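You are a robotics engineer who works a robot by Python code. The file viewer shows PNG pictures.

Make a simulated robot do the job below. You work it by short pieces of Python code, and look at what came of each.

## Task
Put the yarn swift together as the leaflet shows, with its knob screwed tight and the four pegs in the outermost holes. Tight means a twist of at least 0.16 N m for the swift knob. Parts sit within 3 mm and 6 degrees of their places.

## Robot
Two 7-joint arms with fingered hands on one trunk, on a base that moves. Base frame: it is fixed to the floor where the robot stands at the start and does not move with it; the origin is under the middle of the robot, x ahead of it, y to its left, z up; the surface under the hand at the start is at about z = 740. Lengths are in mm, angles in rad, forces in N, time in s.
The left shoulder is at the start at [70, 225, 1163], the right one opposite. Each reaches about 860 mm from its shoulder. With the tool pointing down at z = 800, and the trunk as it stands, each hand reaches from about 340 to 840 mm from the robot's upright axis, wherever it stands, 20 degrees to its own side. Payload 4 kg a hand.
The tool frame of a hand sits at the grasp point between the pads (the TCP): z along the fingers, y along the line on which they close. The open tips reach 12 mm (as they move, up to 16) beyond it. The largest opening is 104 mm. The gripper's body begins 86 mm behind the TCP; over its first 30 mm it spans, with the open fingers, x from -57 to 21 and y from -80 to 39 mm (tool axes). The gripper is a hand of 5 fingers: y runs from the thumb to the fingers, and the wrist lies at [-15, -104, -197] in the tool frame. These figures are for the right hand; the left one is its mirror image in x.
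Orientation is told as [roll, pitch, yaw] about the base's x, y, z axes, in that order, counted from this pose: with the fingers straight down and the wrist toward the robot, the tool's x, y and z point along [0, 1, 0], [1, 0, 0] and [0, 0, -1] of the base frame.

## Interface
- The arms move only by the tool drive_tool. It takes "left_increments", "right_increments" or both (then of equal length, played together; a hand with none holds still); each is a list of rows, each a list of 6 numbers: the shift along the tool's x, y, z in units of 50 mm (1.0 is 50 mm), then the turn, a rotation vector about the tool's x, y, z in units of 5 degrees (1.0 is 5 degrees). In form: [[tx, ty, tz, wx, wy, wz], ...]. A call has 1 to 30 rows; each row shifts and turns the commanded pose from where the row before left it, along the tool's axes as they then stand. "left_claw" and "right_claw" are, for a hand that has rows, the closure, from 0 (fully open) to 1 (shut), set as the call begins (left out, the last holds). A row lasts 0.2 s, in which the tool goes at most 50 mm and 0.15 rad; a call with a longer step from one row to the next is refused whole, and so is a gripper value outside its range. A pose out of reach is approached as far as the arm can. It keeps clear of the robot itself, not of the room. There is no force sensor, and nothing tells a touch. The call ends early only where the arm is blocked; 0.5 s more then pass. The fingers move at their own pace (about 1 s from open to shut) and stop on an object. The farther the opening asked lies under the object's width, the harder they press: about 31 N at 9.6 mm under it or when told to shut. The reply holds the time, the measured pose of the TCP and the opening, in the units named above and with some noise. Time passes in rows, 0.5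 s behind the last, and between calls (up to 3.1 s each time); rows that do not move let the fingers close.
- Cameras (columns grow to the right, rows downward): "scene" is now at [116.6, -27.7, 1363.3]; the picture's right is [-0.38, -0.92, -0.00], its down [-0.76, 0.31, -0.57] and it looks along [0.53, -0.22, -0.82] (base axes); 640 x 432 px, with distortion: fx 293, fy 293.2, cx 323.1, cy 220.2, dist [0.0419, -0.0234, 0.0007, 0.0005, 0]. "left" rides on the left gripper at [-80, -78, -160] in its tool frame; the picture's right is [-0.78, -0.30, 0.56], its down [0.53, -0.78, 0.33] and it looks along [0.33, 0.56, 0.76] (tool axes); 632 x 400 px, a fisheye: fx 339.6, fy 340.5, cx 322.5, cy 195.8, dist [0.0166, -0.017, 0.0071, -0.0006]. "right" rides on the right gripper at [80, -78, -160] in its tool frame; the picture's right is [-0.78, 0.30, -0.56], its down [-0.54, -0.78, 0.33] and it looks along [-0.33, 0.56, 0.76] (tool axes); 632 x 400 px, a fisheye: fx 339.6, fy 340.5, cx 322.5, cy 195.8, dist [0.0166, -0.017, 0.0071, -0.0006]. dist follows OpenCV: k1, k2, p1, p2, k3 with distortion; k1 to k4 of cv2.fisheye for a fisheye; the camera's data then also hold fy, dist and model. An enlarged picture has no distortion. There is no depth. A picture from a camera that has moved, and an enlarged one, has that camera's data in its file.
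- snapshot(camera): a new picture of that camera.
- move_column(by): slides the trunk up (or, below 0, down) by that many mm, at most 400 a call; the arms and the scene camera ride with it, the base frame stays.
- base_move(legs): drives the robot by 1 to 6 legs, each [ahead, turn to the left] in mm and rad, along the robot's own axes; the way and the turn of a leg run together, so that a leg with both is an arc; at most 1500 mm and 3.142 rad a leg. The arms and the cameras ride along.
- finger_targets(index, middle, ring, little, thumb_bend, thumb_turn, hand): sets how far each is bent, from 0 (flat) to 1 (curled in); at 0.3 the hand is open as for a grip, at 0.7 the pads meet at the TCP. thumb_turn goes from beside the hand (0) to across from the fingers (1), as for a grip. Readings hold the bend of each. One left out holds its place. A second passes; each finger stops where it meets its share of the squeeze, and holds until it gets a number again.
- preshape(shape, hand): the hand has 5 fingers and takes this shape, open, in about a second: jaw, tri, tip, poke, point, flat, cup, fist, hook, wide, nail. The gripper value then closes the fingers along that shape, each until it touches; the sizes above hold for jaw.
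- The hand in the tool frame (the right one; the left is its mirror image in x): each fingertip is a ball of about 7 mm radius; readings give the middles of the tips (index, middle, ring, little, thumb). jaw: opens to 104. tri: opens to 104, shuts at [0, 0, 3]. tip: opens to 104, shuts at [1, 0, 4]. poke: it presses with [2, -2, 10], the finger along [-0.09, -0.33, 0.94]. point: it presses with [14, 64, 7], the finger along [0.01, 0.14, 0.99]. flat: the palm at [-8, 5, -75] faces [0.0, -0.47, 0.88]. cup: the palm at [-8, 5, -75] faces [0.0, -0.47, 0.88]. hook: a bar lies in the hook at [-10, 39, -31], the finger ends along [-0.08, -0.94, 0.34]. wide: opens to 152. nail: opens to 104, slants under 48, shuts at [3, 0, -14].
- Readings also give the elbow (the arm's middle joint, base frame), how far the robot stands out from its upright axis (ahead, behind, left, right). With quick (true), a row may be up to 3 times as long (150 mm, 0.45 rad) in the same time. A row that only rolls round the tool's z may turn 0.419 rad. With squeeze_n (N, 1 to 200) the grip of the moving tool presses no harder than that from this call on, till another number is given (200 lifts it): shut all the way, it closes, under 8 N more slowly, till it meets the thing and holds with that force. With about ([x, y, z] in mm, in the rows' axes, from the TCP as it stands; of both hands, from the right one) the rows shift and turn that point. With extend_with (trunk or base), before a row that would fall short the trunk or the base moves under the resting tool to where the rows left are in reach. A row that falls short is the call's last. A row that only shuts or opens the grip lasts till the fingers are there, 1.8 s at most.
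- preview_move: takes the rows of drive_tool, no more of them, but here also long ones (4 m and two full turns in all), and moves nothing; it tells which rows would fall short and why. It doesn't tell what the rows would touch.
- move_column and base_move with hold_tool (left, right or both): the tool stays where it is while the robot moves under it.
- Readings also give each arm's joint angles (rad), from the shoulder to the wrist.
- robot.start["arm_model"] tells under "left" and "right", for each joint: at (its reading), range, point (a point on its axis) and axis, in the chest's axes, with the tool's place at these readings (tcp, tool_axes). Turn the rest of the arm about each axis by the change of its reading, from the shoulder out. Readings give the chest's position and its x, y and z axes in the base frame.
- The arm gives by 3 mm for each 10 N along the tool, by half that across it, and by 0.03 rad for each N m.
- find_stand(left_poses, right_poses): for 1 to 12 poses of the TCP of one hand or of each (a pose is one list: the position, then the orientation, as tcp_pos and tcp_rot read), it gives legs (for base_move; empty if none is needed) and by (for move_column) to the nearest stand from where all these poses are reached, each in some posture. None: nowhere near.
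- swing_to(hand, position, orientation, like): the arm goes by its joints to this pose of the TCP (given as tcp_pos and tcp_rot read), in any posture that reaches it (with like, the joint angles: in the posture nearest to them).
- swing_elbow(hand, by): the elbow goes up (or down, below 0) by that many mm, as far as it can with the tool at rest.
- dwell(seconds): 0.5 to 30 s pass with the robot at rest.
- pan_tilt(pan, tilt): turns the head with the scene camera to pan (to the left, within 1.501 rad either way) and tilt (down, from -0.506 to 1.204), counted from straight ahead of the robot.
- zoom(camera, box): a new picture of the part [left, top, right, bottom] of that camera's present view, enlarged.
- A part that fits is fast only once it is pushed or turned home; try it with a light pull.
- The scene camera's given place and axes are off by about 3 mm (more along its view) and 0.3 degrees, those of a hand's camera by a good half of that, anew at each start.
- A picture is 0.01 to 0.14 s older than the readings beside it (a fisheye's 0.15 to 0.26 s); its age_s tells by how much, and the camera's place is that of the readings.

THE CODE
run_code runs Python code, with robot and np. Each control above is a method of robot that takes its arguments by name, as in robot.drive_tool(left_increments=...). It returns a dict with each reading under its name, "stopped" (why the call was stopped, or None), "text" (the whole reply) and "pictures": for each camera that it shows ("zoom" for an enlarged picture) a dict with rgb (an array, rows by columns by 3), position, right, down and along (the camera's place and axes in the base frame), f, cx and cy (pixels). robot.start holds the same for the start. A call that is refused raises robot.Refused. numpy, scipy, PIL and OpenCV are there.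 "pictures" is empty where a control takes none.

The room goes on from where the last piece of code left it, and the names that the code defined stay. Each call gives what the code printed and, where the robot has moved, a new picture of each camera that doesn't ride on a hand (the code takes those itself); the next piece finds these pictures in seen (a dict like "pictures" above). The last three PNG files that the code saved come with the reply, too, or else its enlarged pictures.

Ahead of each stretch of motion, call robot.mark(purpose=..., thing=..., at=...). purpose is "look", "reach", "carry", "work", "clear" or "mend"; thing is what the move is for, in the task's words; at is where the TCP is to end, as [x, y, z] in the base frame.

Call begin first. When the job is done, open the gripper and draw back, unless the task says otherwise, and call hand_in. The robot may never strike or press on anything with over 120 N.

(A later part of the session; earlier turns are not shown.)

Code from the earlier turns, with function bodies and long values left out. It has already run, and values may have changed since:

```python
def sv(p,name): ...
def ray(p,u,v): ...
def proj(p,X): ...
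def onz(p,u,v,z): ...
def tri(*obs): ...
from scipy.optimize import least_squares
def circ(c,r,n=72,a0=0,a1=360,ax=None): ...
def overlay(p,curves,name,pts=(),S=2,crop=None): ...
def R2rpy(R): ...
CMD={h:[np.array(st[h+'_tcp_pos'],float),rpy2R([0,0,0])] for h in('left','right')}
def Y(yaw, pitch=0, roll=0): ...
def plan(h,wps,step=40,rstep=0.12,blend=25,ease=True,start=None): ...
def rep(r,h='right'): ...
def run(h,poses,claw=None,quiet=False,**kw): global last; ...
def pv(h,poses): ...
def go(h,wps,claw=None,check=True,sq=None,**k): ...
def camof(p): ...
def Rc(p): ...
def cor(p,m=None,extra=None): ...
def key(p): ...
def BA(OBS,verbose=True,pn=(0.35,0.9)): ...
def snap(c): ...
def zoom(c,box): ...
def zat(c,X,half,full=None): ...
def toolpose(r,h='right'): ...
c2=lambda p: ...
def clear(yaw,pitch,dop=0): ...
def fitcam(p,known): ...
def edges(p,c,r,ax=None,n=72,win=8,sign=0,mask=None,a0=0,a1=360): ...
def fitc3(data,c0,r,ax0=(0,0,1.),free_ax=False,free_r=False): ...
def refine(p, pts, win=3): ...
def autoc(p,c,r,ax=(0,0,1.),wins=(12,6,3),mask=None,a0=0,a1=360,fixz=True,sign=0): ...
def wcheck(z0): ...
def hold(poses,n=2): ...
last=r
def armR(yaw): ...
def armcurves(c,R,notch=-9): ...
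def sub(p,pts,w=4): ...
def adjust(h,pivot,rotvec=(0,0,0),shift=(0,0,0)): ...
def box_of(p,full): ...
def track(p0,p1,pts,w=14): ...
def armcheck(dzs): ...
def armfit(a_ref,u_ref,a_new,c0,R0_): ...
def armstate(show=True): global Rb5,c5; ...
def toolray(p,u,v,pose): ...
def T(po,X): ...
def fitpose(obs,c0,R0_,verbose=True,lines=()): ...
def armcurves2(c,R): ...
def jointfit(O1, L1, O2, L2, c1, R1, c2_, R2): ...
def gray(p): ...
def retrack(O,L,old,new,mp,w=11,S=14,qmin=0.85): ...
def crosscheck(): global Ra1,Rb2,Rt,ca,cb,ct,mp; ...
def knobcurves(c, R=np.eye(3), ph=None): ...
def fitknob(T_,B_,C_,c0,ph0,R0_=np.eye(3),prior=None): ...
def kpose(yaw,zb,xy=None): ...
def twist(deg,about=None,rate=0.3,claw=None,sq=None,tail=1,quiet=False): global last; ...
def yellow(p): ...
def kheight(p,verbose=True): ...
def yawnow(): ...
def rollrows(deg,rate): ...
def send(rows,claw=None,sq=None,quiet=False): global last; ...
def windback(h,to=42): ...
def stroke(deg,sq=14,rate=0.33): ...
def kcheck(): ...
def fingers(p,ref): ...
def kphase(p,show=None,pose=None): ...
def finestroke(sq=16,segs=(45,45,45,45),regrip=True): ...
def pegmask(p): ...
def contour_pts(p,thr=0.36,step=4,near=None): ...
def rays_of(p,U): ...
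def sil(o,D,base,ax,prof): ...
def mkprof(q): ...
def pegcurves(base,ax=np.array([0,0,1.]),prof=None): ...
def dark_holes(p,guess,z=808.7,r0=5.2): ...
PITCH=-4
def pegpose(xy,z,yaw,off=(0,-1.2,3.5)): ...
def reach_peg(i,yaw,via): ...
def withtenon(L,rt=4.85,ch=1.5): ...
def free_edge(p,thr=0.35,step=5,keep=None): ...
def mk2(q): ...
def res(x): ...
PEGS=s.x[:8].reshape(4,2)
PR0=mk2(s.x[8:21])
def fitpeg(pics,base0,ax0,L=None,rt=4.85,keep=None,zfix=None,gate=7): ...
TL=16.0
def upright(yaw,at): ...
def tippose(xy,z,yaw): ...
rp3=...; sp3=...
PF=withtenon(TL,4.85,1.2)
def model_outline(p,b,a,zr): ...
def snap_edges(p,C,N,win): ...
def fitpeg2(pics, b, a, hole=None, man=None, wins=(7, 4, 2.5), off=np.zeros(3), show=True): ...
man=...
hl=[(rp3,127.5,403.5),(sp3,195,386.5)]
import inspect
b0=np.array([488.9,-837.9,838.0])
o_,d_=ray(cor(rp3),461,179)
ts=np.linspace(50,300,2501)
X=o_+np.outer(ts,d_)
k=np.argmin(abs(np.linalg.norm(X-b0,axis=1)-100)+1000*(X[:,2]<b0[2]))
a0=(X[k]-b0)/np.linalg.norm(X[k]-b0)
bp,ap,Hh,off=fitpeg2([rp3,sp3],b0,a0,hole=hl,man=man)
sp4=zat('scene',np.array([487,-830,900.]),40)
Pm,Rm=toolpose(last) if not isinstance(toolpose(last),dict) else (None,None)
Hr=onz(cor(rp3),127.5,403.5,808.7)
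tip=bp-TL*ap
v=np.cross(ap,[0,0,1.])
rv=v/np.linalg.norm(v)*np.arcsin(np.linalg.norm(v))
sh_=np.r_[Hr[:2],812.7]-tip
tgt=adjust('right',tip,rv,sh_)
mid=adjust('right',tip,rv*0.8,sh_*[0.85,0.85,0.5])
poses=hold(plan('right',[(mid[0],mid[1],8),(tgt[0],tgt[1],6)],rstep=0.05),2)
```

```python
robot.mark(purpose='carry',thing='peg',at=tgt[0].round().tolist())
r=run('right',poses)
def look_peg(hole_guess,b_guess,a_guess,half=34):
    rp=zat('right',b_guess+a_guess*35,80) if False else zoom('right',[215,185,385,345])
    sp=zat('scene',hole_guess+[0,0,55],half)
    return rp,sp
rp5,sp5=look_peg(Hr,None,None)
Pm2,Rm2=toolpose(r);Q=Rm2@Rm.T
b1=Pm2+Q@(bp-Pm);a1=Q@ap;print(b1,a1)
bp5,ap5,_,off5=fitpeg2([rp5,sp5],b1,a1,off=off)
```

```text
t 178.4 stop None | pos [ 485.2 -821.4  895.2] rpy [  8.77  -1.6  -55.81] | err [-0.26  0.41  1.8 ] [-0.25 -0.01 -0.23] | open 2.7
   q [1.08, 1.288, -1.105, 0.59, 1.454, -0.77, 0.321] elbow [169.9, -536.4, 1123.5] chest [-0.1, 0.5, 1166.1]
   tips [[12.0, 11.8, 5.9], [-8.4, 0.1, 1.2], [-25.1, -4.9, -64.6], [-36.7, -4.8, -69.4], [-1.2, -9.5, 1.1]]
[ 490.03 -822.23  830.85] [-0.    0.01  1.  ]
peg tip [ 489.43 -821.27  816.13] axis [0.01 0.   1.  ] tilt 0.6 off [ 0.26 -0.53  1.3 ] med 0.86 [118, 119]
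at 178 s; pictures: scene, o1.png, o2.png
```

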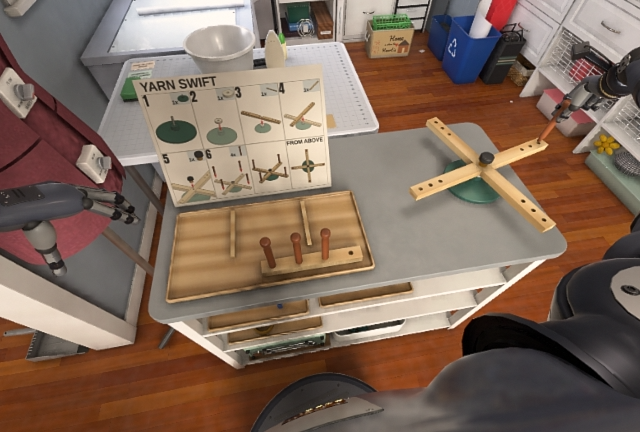

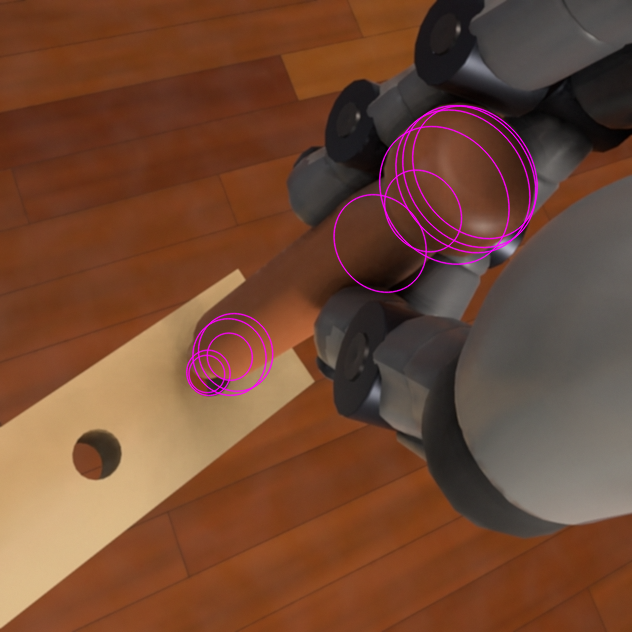

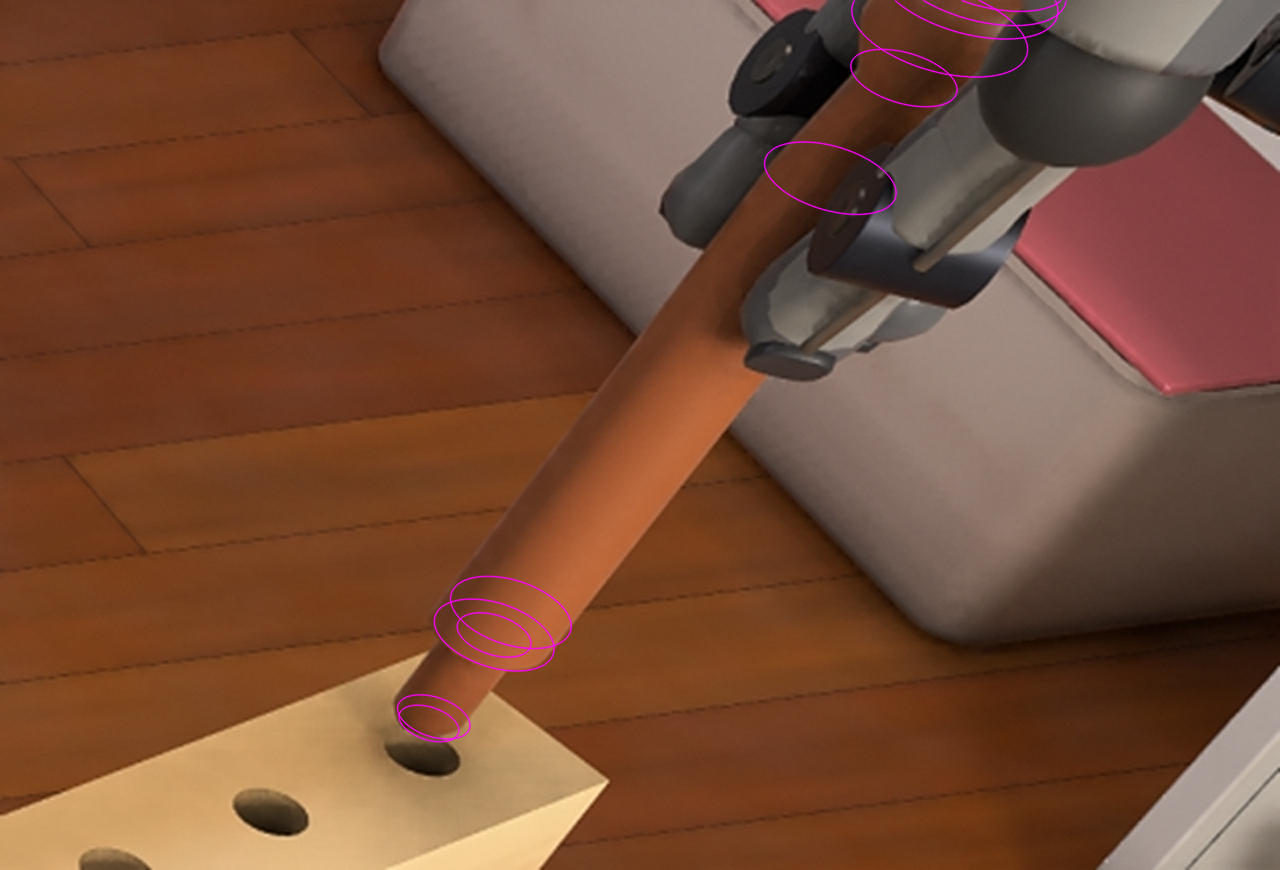

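```python
def carry_cam(pa,pb,X,vec=False):
    A=cor(pa);B=cor(pb)
    # zoom pictures keep the camera axes
    RA=np.c_[A['right'],A['down'],A['along']];RB=np.c_[B['right'],B['down'],B['along']]
    RA=Rc(A);RB=Rc(B)
    return RB@RA.T@X if vec else np.array(B['position'])+RB@RA.T@(X-np.array(A['position']))
b5=carry_cam(rp3,rp5,bp);a5=carry_cam(rp3,rp5,ap,True);a5/=np.linalg.norm(a5);print(b5,a5,b5-TL*a5)
rz=zat('right',b5-TL*a5+[0,8,0],32);sz=zat('scene',Hr+[0,5,8],12)
overlay(cor(rz),pegcurves(b5,a5,PF)[:5]+[circ(Hr,5.2)],'a.png',S=1)
sv(rz,'b.png');sv(sz,'c.png')
```

```text
[ 491.61 -824.78  828.42] [-0.01  0.01  1.  ] [ 491.7  -824.88  812.43]
at 178 s; pictures: a.png, b.png, c.png
```

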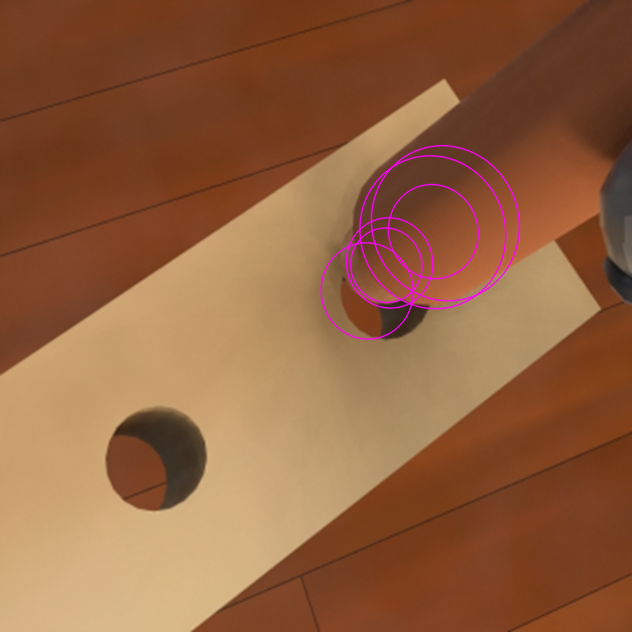

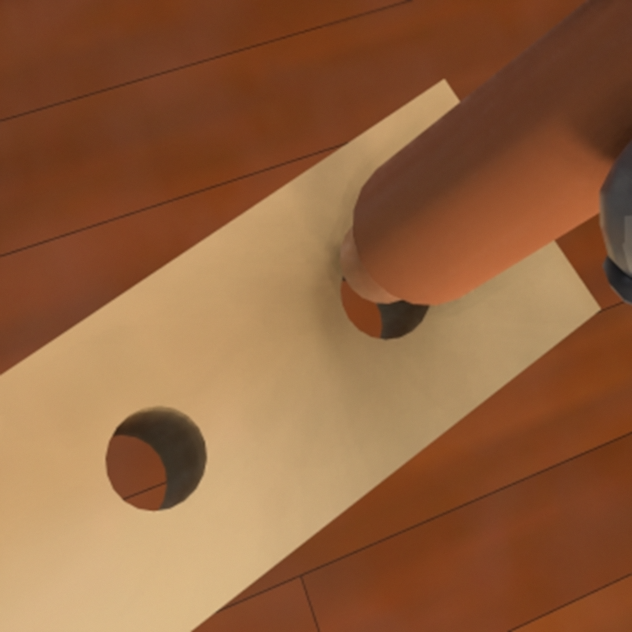

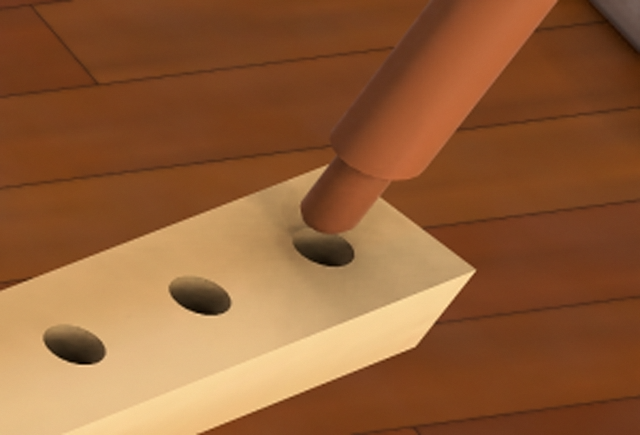

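```python
def perp(p,X):
    d=X-np.array(cor(p)['position']);d/=np.linalg.norm(d);e1=np.cross(d,[0,0,1.]);e1/=np.linalg.norm(e1);return d,np.array([e1,np.cross(d,e1)])
def hole_fit(p,H,r=5.2,hide=None,wins=(12,6,3),U0=None):
    c=cor(p);H=np.array(H,float)
    for w in ([None] if U0 is not None else [])+list(wins):
        if w is None: U=np.array(U0,float)
        else:
            C3=circ(H,r,72)[:-1];C=proj(c,C3);T=np.roll(C,-1,0)-np.roll(C,1,0);T/=np.linalg.norm(T,axis=1)[:,None];N=np.c_[-T[:,1],T[:,0]]
            if hide is not None:
                o,D=rays_of(p,C);k=sil(o,D,hide[0],hide[1],PF)>0.7;C,N=C[k],N[k]
            U=snap_edges(p,C,N,w)
        o,D=rays_of(p,U);X=o+D*((H[2]-o[2])/D[:,2])[:,None]
        s=least_squares(lambda x:np.linalg.norm(X[:,:2]-x,axis=1)-r,H[:2],loss='cauchy',f_scale=0.15 if w else 1);H[:2]=s.x
    return H,np.median(abs(s.fun)),len(U)
def tip_fit(p,b,a,wins=(12,6,3),U0=None,zr=[(-40,25)],H=None):
    d,E=perp(p,b);b=b.copy()
    for w in ([None] if U0 is not None else [])+list(wins):
        U=np.array(U0,float) if w is None else snap_edges(p,*model_outline(p,b,a,zr),w)
        o,D=rays_of(p,U)
        s=least_squares(lambda x:sil(o,D,b+x@E,a,PF),[0,0],loss='cauchy',f_scale=0.15 if w else 1,diff_step=None);b=b+s.x@E
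    return b,np.median(abs(s.fun)),len(U)
def rel(pics,bs,a,Hs,names=('o1.png','o2.png','o3.png')):
    A=[];y=[]
    for p,b,H,n in zip(pics,bs,Hs,names):
        tp=b-TL*a;o=np.array(cor(p)['position']);d,E=perp(p,tp)
        A.append(E);y.append(E@(tp-H));overlay(cor(p),pegcurves(b,a,PF)[:5]+[circ(H,5.2)],n,S=1)
    A=np.vstack(A);y=np.concatenate(y);x=np.linalg.lstsq(A,y,rcond=None)[0];print('tip-hole',x,'res',A@x-y);return x
bR,m,n=tip_fit(rz,b5,a5,wins=(5,3),U0=[(341,255),(344,275),(360,295),(380,303),(353,215),(356,245),(430,304),(365,185),(385,165),(500,270),(430,122)]);print(bR,m,n)
HR,m,n=hole_fit(rz,Hr,hide=(bR,a5),wins=(4,3),U0=[(341,290),(348,315),(365,333),(385,339),(410,331),(428,307)]);print(HR,m,n)
bS,m,n=tip_fit(sz,b5,a5,wins=(5,3),U0=[(301,208),(310,228),(330,234),(355,229),(375,205),(330,143),(420,170),(450,133),(380,75)]);print(bS,m,n)
HS,m,n=hole_fit(sz,Hr,hide=(bS,a5),wins=(4,3),U0=[(293,240),(305,258),(330,266),(354,258),(345,240)]);print(HS,m,n)
dx=rel([rz,sz],[bR,bS],a5,[HR,HS])
```

```text
[ 492.31 -824.45  828.3 ] 0.038400797710837015 135
[ 489.44 -824.81  808.7 ] 0.02085891455744804 31
[ 491.53 -824.62  828.13] 0.08900999647813984 152
[ 488.68 -823.8   808.7 ] 0.046344381057778605 55
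tip-hole [2.69 0.29 4.11] res [ 0.25 -0.14 -0.28  0.06]
at 178 s; pictures: o1.png, o2.png
```

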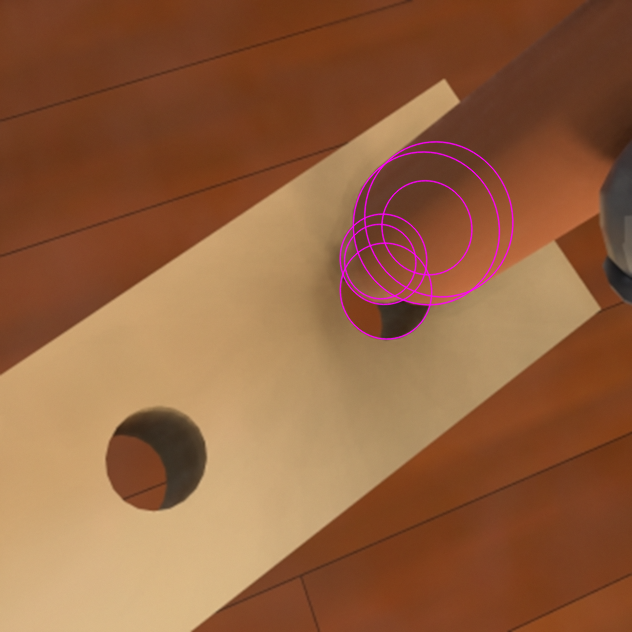

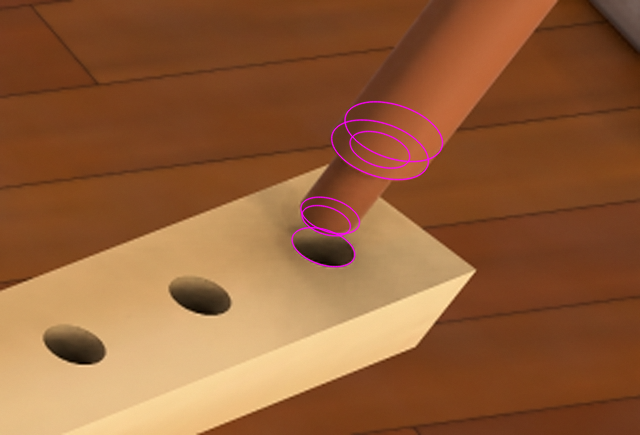

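```python
def shift(v,n=2,h='right',nh=2,**kw):
    P,R=CMD[h];v=np.array(v,float);return run(h,hold([(P+v*(k+1)/n,R) for k in range(n)],nh),**kw)
def measure(b,a,H,wr=(10,5,3),ws=(10,5,3),hr=32,hs=12):
    global rz,sz
    rz=zat('right',b-TL*a+[0,0,5],hr);sz=zat('scene',H+[0,0,10],hs)
    return rz,sz
robot.mark(purpose='work',thing='peg',at=(CMD['right'][0]+[-2.7,-0.3,-20]).round().tolist())
rz_old=rz
r=shift([-2.7,-0.3,-3.0])
rz,sz=measure(bR+[-2.7,-.3,-3],a5,HR)
bR=carry_cam(rz_old,rz,bR);a5=carry_cam(rz_old,rz,a5,True);a5/=np.linalg.norm(a5)
bR,m,n=tip_fit(rz,bR,a5,wins=(6,3));print(bR,m,n)
bS,m,n=tip_fit(sz,bS+[-2.7,-.3,-3],a5,wins=(10,5,3));print(bS,m,n)
HS,m,n=hole_fit(sz,HS,hide=(bS,a5),wins=(5,3));print(HS,m,n)
overlay(cor(rz),pegcurves(bR,a5,PF)[:5]+[circ(HR,5.2)],'o1.png',S=1);overlay(cor(sz),pegcurves(bS,a5,PF)[:5]+[circ(HS,5.2)],'o2.png',S=1);sv(rz,'a.png')
```

```text
t 179.4 stop None | pos [ 483.9 -821.3  891.9] rpy [  8.71  -1.6  -55.86] | err [1.14 0.81 1.5 ] [-0.29  0.04 -0.29] | open 2.7
   q [1.058, 1.297, -1.105, 0.606, 1.463, -0.757, 0.33] elbow [169.0, -541.3, 1122.5] chest [-0.1, 0.5, 1166.1]
   tips [[12.0, 11.8, 5.9], [-8.4, 0.1, 1.2], [-25.1, -4.9, -64.6], [-36.7, -4.8, -69.4], [-1.2, -9.5, 1.1]]
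[ 489.95 -822.7   823.79] 0.043727917982451944 134
[ 488.57 -824.03  823.64] 0.09305312117392935 149
numpy/_core/fromnumeric.py:3860: RuntimeWarning: Mean of empty slice.
  return _methods._mean(a, axis=axis, dtype=dtype,
numpy/_core/_methods.py:144: RuntimeWarning: invalid value encountered in scalar divide
  ret = ret.dtype.type(ret / rcount)
[ 488.68 -823.8   808.7 ] nan 0
at 179 s; pictures: scene, o1.png, o2.png, a.png
```

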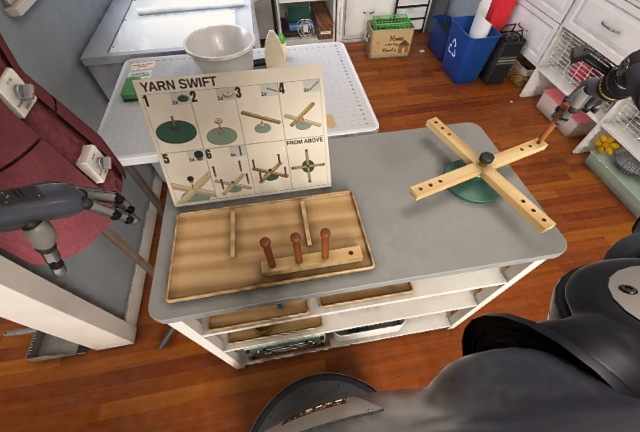

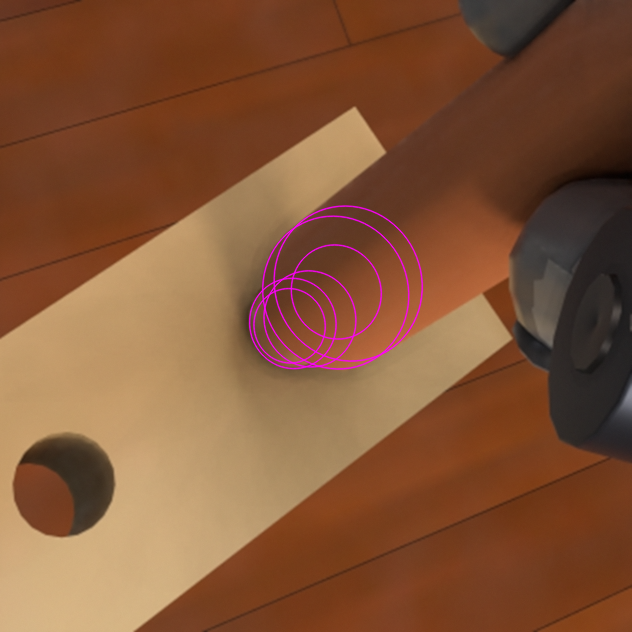

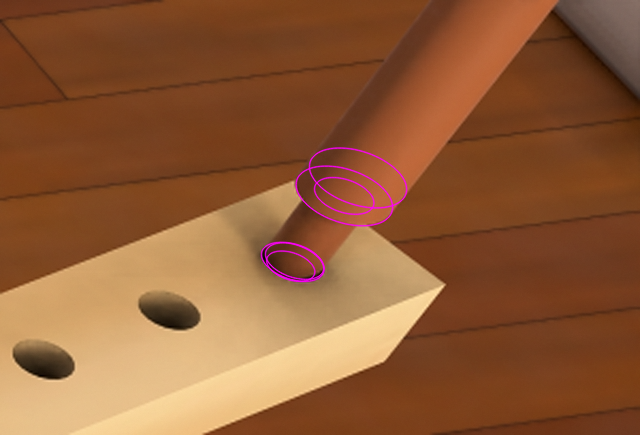

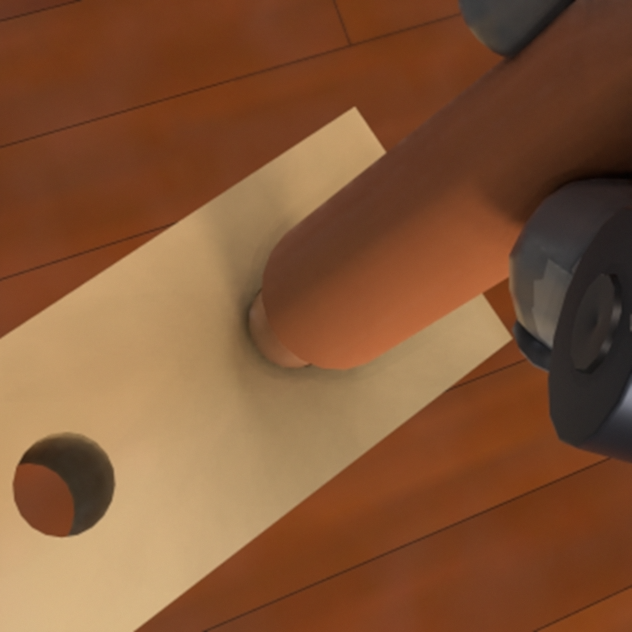

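```python
r=shift([0,0,-14.5],n=5)
rz,sz=measure(bR+[0,0,-8],a5,HS)
sv(rz,'a.png');sv(sz,'b.png')
bS,m,n=tip_fit(sz,bS+[0,0,-14],a5,wins=(10,5,3),zr=[(-1,25)]);print(bS,m,n)
```

```text
t 180.9 stop None | pos [ 484.7 -821.7  877.7] rpy [  8.88  -1.55 -55.81] | err [1.94 0.41 1.8 ] [-0.14 -0.07 -0.23] | open 2.7
   q [1.026, 1.281, -1.1, 0.583, 1.485, -0.73, 0.316] elbow [170.2, -534.6, 1115.6] chest [-0.0, 0.5, 1166.1]
   tips [[12.0, 11.8, 5.9], [-8.4, 0.1, 1.2], [-25.1, -4.9, -64.6], [-36.7, -4.8, -69.4], [-1.2, -9.5, 1.1]]
[ 488.68 -824.08  809.78] 0.0871153229598007 77
at 181 s; pictures: scene, a.png, b.png
```

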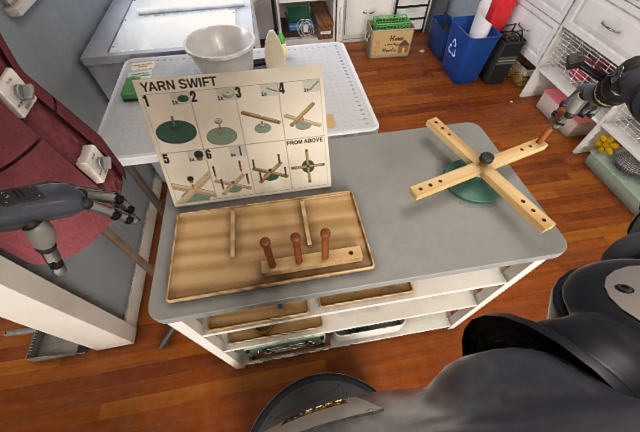

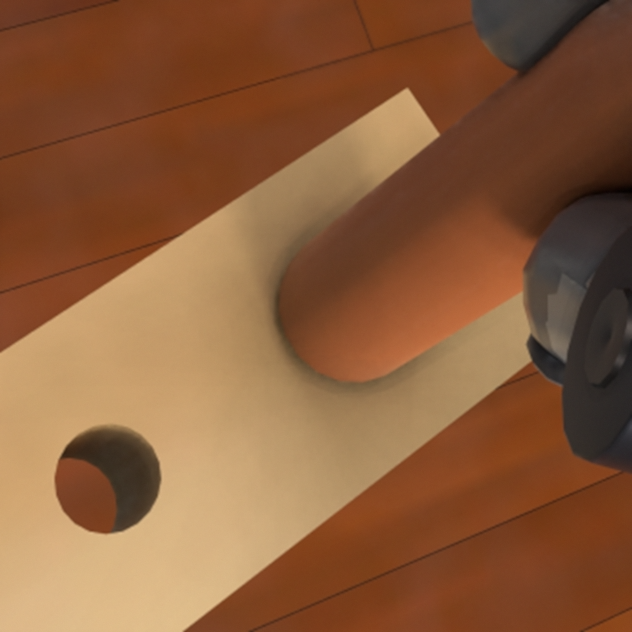

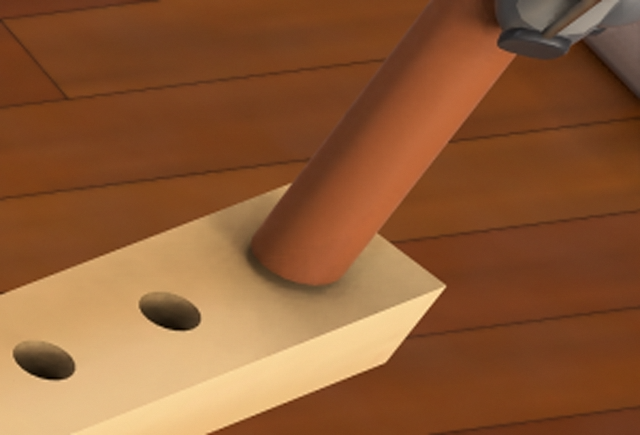

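```python
r=shift([0,0,-3],n=2,nh=1)
rz,sz=measure(bR+[0,0,-8],a5,HS)
sv(rz,'a.png');sv(sz,'b.png')
bS,m,n=tip_fit(sz,bS+[0,0,-1.5],a5,wins=(10,5,3),zr=[(-1,25)]);print(bS,m,n)
for Hg in [(487.4,-798.8,808.7),(486,-774,808.7)]: print(hole_fit(sz,Hg))
```

```text
t 181.8 stop None | pos [ 483.4 -821.1  874. ] rpy [  8.88  -1.55 -55.81] | err [0.64 1.01 1.1 ] [-0.14 -0.07 -0.23] | open 2.7
   q [1.023, 1.272, -1.096, 0.569, 1.489, -0.724, 0.307] elbow [170.4, -537.3, 1114.1] chest [-0.2, 0.5, 1166.1]
   tips [[12.0, 11.8, 5.9], [-8.4, 0.1, 1.2], [-25.1, -4.9, -64.6], [-36.7, -4.8, -69.4], [-1.2, -9.5, 1.1]]
[ 488.78 -823.9   808.09] 0.07569943839461782 78
(array([ 487.33, -800.64,  808.7 ]), np.float64(0.3257028353423097), 23)
(array([ 485.65, -772.63,  808.7 ]), np.float64(0.14263856846285838), 10)
at 182 s; pictures: scene, a.png, b.png
```

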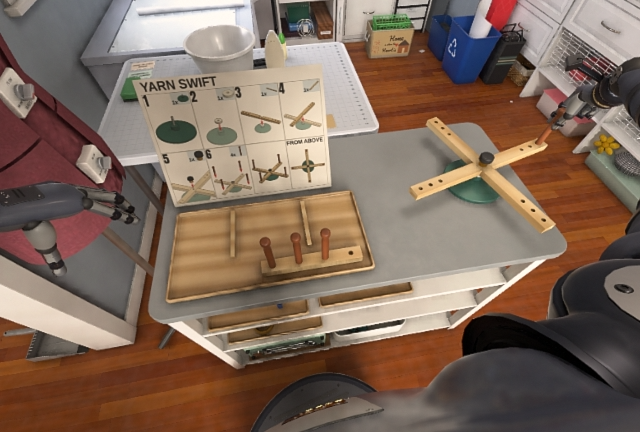

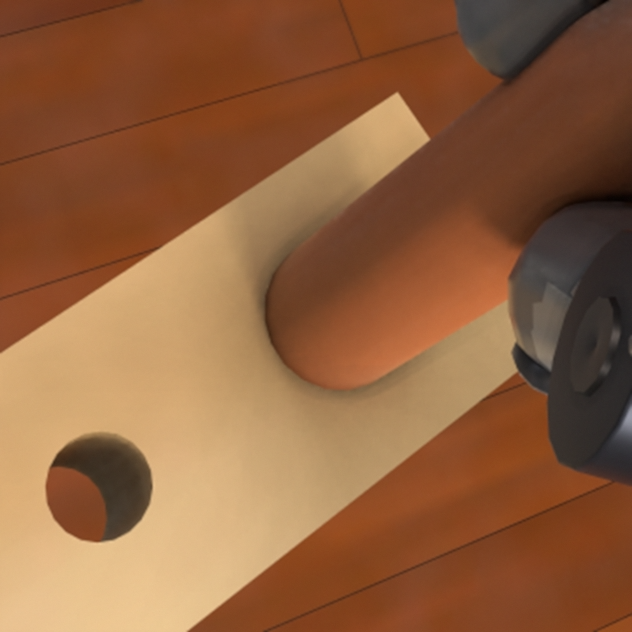

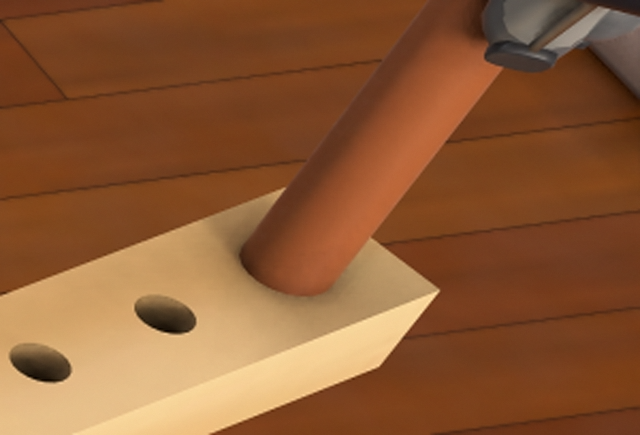

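```python
r=shift([0,0,-2.2],n=1,nh=1)
s1=zat('scene',HS+[0,0,10],12);sv(s1,'a.png')
b1_,m,n=tip_fit(s1,bS,a5,wins=(10,5,3),zr=[(-1,25)]);print(b1_,m,n)
r=shift([0,0,6.2],n=2,nh=1)
s2=zat('scene',HS+[0,0,10],12);sv(s2,'b.png')
b2_,m,n=tip_fit(s2,bS+[0,0,2],a5,wins=(10,5,3),zr=[(-1,25)]);print(b2_,m,n)
for s in (sz,s1,s2): print(hole_fit(s,onz(cor(s),166,314,808.7),wins=(10,5,3)))
```

```text
t 182.3 stop None | pos [ 484.6 -821.2  872.4] rpy [  8.88  -1.66 -55.81] | err [1.84 0.91 1.7 ] [-0.24 -0.14 -0.23] | open 2.7
   q [1.018, 1.265, -1.094, 0.559, 1.496, -0.719, 0.3] elbow [173.6, -533.9, 1113.8] chest [-0.0, 0.5, 1166.1]
   tips [[12.0, 11.8, 5.9], [-8.4, 0.1, 1.2], [-25.1, -4.9, -64.6], [-36.7, -4.8, -69.4], [-1.2, -9.5, 1.1]]
[ 489.05 -823.79  808.1 ] 0.07132330151669747 76
t 183.0 stop None | pos [ 483.8 -821.5  877.8] rpy [  8.65  -1.6  -55.75] | err [1.04 0.61 0.9 ] [-0.32  0.08 -0.18] | open 2.7
   q [1.031, 1.274, -1.093, 0.569, 1.482, -0.733, 0.305] elbow [172.5, -535.3, 1115.2] chest [0.1, 0.5, 1166.1]
   tips [[12.0, 11.8, 5.9], [-8.4, 0.1, 1.2], [-25.1, -4.9, -64.6], [-36.7, -4.8, -69.4], [-1.2, -9.5, 1.1]]
[ 488.98 -823.92  810.25] 0.08995788356464637 76
(array([ 486.51, -792.29,  808.7 ]), np.float64(0.09269454774540264), 71)
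(array([ 487.07, -794.1 ,  808.7 ]), np.float64(0.08055071631604482), 22)
(array([ 487.51, -793.66,  808.7 ]), np.float64(0.06676924102753556), 71)
at 183 s; pictures: scene, a.png, b.png
```

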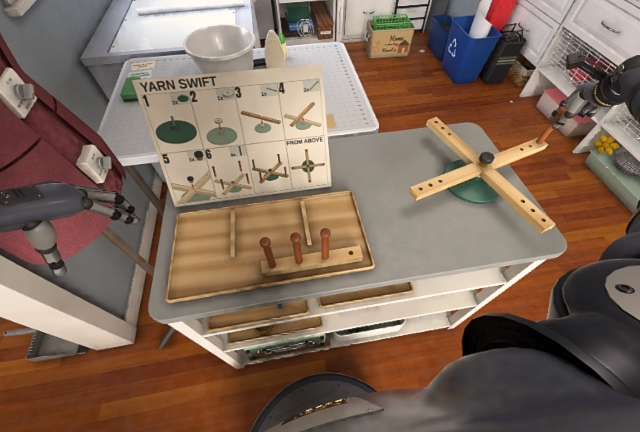

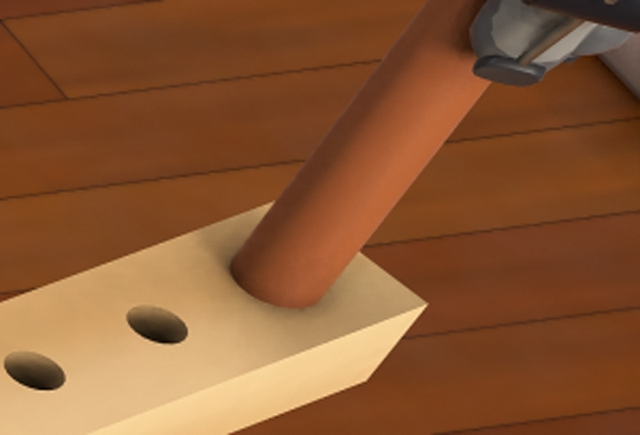

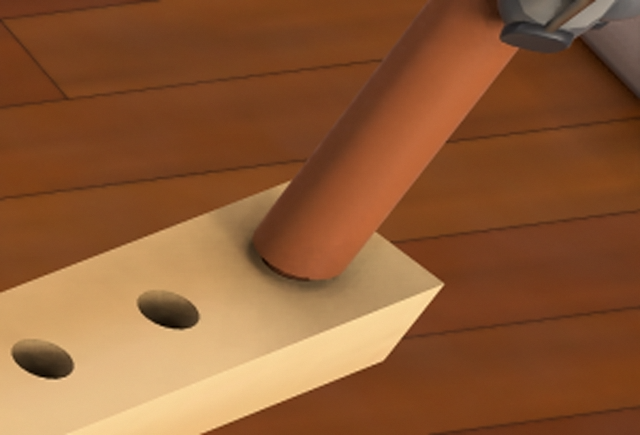

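```python
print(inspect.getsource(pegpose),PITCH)
P,R=CMD['right']
r=run('right',[(P+[0,0,-2.3],R)],quiet=True)
robot.mark(purpose='clear',thing='peg',at=(P+[0,0,70]).round().tolist())
r=run('right',[tuple(CMD['right'])],claw=0.5)
s2=zat('scene',HS+[0,0,55],34);sv(s2,'a.png')
sv(zoom('right',[195,165,405,365]),'b.png')
```

```text
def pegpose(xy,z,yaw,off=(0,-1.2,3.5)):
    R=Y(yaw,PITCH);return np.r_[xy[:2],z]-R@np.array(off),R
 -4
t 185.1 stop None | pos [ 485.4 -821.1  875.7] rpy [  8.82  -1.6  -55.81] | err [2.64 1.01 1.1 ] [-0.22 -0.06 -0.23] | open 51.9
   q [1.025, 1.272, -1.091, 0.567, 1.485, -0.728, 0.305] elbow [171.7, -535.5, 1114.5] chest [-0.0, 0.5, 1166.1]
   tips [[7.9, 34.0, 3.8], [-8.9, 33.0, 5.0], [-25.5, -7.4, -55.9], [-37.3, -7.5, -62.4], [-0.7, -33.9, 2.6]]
at 186 s; pictures: scene, a.png, b.png
```

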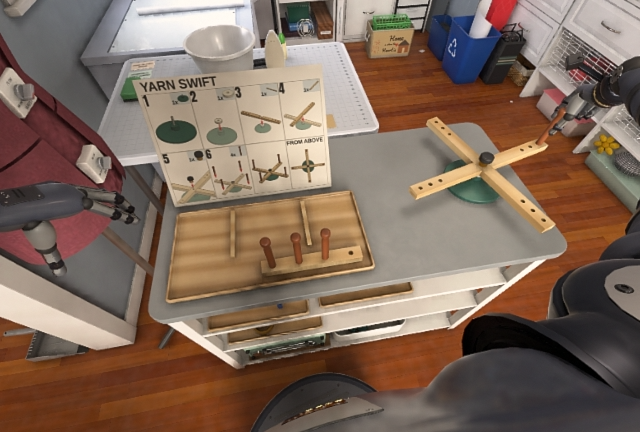

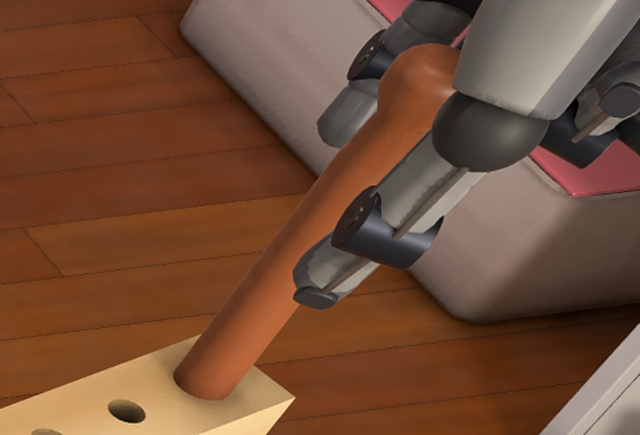

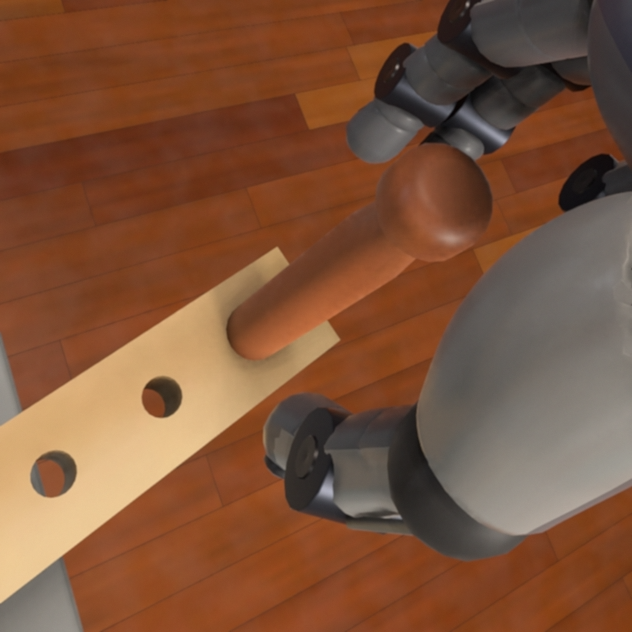

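```python
P,R=CMD['right']
via=[(P+[0,0,30],R,25),(P+[0,8,72],R,35),(np.array([478,-700,955.]),Y(-42,-3)),(np.array([462,-380,900.]),Y(12,-4))]
poses,ok=reach_peg(2,38,via)
for p_,R_ in poses: print(p_.round(),np.degrees(R2rpy(R_)).round())
# check that the holder has not moved
ps=zat('scene',np.r_[PEGS[2][:2],815],45);overlay(cor(ps),pegcurves(np.r_[PEGS[2][:2],764.8],np.array([0,0,1.]),PR0)+pegcurves(np.r_[PEGS[1][:2],764.8],np.array([0,0,1.]),PR0),'a.png',S=1)
```

```text
20 every row is in reach
right fingertips at the last pose, as now bent (base frame): [[429.0, -124.0, 832.0], [440.0, -137.0, 832.0], [415.0, -177.0, 888.0], [421.0, -187.0, 895.0], [381.0, -171.0, 828.0]]
[ 483. -822.  887.] [  9.  -1. -56.]
[ 483. -820.  914.] [  9.  -1. -56.]
[ 482. -805.  940.] [  9.  -1. -56.]
[ 481. -767.  950.] [  5.  -2. -50.]
[ 479. -721.  953.] [  2.  -3. -45.]
[ 477. -675.  950.] [  0.  -3. -38.]
[ 474. -629.  943.] [  0.  -3. -30.]
[ 472. -583.  935.] [  0.  -3. -22.]
[ 470. -537.  927.] [  0.  -4. -15.]
[ 468. -491.  919.] [ 0. -4. -7.]
[ 465. -446.  911.] [ 0. -4.  1.]
[ 463. -400.  903.] [ 0. -4.  9.]
[ 459. -355.  892.] [ 0. -4. 16.]
[ 455. -310.  879.] [ 0. -4. 22.]
[ 450. -266.  865.] [ 0. -4. 28.]
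[ 445. -223.  852.] [ 0. -4. 35.]
[ 435. -190.  841.] [-0. -4. 38.]
[ 422. -171.  834.] [-0. -4. 38.]
[ 411. -157.  833.] [-0. -4. 38.]
[ 406. -151.  833.] [-0. -4. 38.]
at 186 s; pictures: scene, a.png
```

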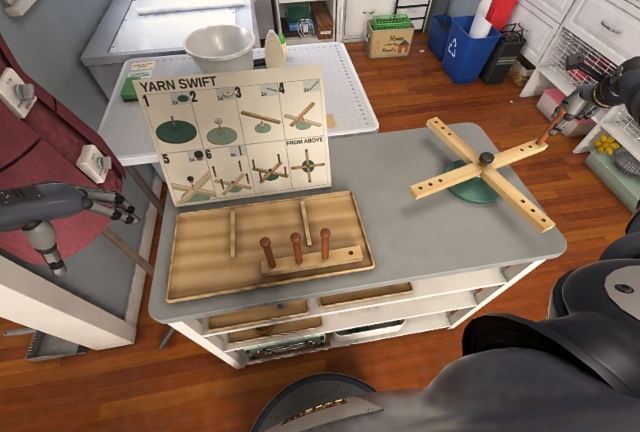

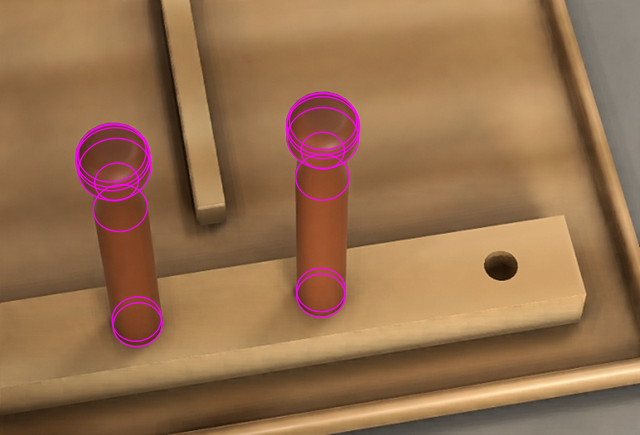

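```python
via=[(P+[0,0,40],R,28),(P+[0,4,86],R,36),(np.array([478,-700,962.]),Y(-42,-3)),(np.array([462,-380,900.]),Y(12,-4))]
poses,ok=reach_peg(2,38,via)
if ok:
    r=run('right',hold(poses,2))
    rp=zoom('right',[195,165,405,365]);sp=zat('scene',np.r_[PEGS[2][:2],815],45)
    overlay(cor(rp),pegcurves(np.r_[PEGS[2][:2],764.8],np.array([0,0,1.]),PR0),'a.png',S=1);sv(sp,'b.png')
    Pm,Rm=toolpose(r);print('peg in tool',Rm.T@(np.r_[PEGS[2][:2],829]-Pm))
```

```text
20 every row is in reach
right fingertips at the last pose, as now bent (base frame): [[429.0, -124.0, 832.0], [439.0, -137.0, 832.0], [415.0, -177.0, 888.0], [421.0, -187.0, 895.0], [381.0, -172.0, 828.0]]
t 190.1 stop None | pos [ 408.4 -152.4  835.1] rpy [ 0.11 -4.13 37.93] | err [ 1.92 -1.49  2.52] [ 0.17 -0.03 -0.06] | open 52.2
   q [0.866, 1.129, -1.353, 2.325, 0.62, -0.867, 0.716] elbow [191.6, -513.5, 1067.1] chest [-0.0, 0.6, 1166.5]
   tips [[8.0, 32.3, 3.8], [-8.9, 33.0, 5.0], [-25.1, -7.4, -55.4], [-37.3, -7.5, -62.4], [-0.7, -33.9, 2.6]]
peg in tool [ 2.34 -1.99  5.98]
at 190 s; pictures: scene, a.png, b.png
```

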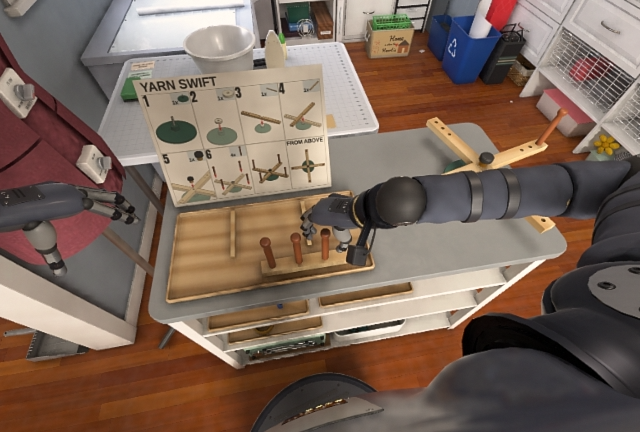

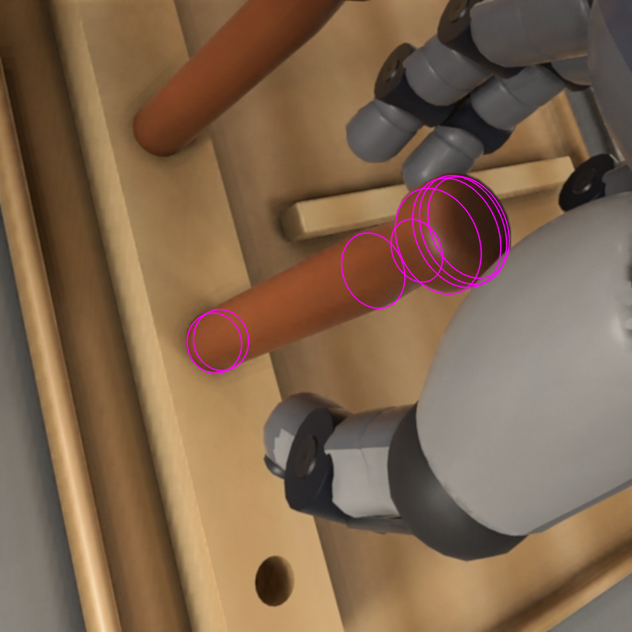

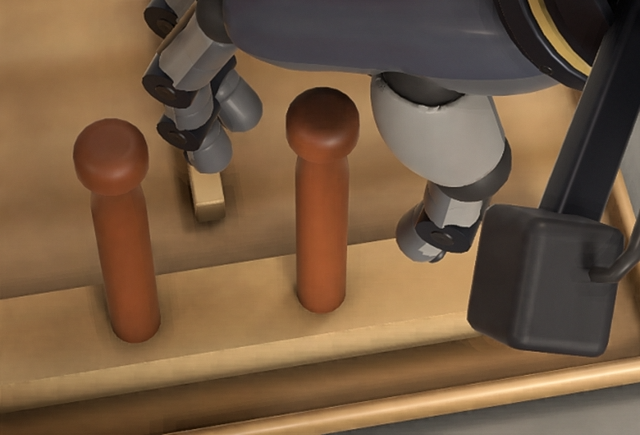

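```python
P,R=CMD['right'];P2=P+R@np.array([2.6,-0.6,0])
r=run('right',[(P2,R),(P2,R)],claw=1,squeeze_n=8)
if r['right_opening']>16: r=run('right',[(P2,R)],claw=1)
rp=zoom('right',[195,165,405,365]);sp=zat('scene',np.r_[PEGS[2][:2],815],45)
overlay(cor(rp),pegcurves(np.r_[PEGS[2][:2],764.8],np.array([0,0,1.]),PR0),'a.png',S=1);sv(sp,'b.png')
Pm,Rm=toolpose(r);print('peg in tool',Rm.T@(np.r_[PEGS[2][:2],829]-Pm),r['right_bend'])
```

```text
t 191.0 stop None | pos [ 404.4 -149.5  833.8] rpy [ 0.11 -4.13 37.93] | err [-0.01 -0.27  1.27] [ 0.17 -0.03 -0.06] | open 34.7
   q [0.859, 1.129, -1.353, 2.335, 0.606, -0.874, 0.726] elbow [193.5, -514.7, 1063.5] chest [-0.0, 0.6, 1166.5]
   tips [[7.5, 22.6, 3.6], [-9.3, 22.6, 3.7], [-25.1, -7.4, -55.4], [-37.3, -7.5, -62.4], [0.0, -26.7, 1.8]]
t 192.0 stop None | pos [ 404.4 -149.3  834.3] rpy [ 0.11 -4.18 38.04] | err [-0.01 -0.07  1.77] [ 0.2  -0.07  0.05] | open 4.7
   q [0.86, 1.129, -1.353, 2.335, 0.607, -0.874, 0.724] elbow [195.6, -517.0, 1065.6] chest [-0.2, 0.7, 1166.5]
   tips [[8.8, 6.3, 4.8], [-9.4, 8.2, 5.1], [-25.1, -7.4, -55.4], [-37.3, -7.5, -62.4], [0.6, -17.4, 3.8]]
peg in tool [-2.56 -0.7   5.26] [0.68, 0.68, 0.95, 0.96, 0.65, 1.0]
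at 192 s; pictures: scene, a.png, b.png
```

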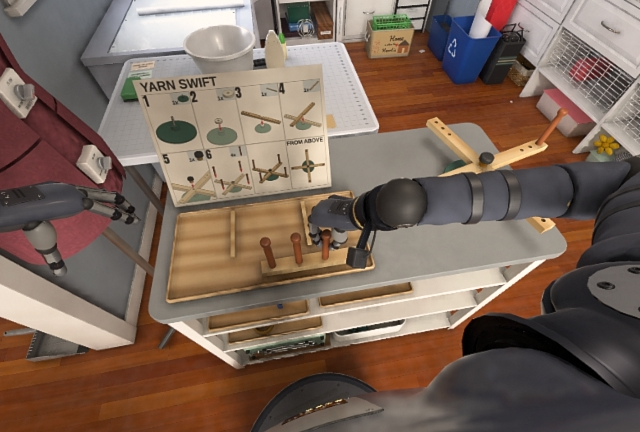

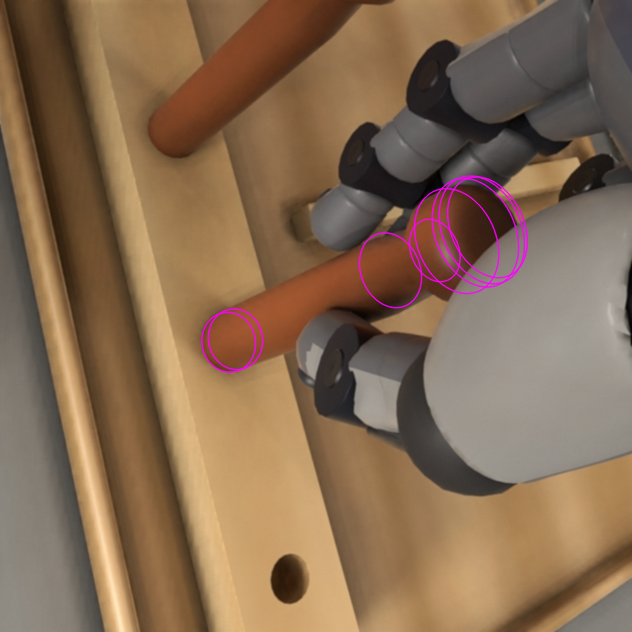

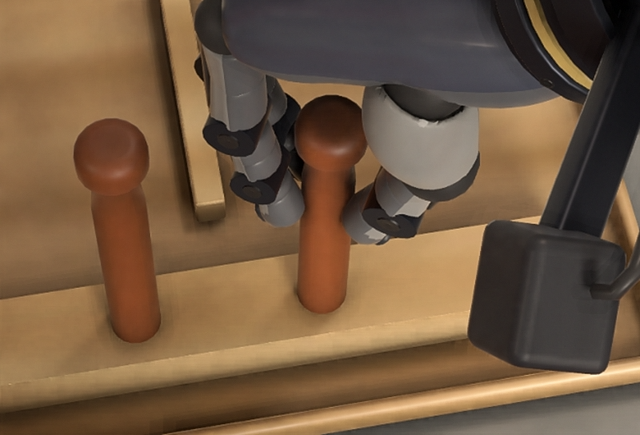

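```python
robot.mark(purpose='carry',thing='peg',at=[674,-619,895])
P,R=CMD['right'];d=R@np.array([-1.2,1.5,0]);d[2]=0
r=run('right',hold([(P+d+[0,0,z],R) for z in (3,8,14,21,30)],2))
rp=zoom('right',[215,185,385,345]);sp=zat('scene',np.r_[PEGS[2][:2],840],42)
bg=np.r_[PEGS[2][:2],764.8+29]
bp,ap,_,off=fitpeg2([rp,sp],bg,np.array([0,0,1.]),wins=(14,8,4,2.5))
Pm,Rm=toolpose(r);print('in hand',Rm.T@(bp-TL*ap-Pm),Rm.T@ap)
```

```text
t 193.6 stop None | pos [ 408.4 -150.8  864.6] rpy [ 0.11 -4.07 37.99] | err [ 2.08 -1.54  2.07] [ 0.13  0.02 -0.  ] | open 5.6
   q [0.925, 1.145, -1.316, 2.37, 0.712, -0.925, 0.698] elbow [196.2, -513.5, 1074.7] chest [-0.0, 0.6, 1166.5]
   tips [[9.4, 7.9, 3.5], [-8.5, 9.0, 4.1], [-25.9, -5.1, -64.7], [-36.6, -4.9, -69.7], [0.2, -14.7, 2.8]]
peg tip [ 386.53 -141.81  801.87] axis [ 0.77 -0.42  0.48] tilt 61.0 off [  3.3   -4.67 -11.06] med 1.38 [93, 84]
in hand [ 20.42 -16.12  61.78] [-0.8   0.38 -0.46]
at 194 s; pictures: scene, o1.png, o2.png
```

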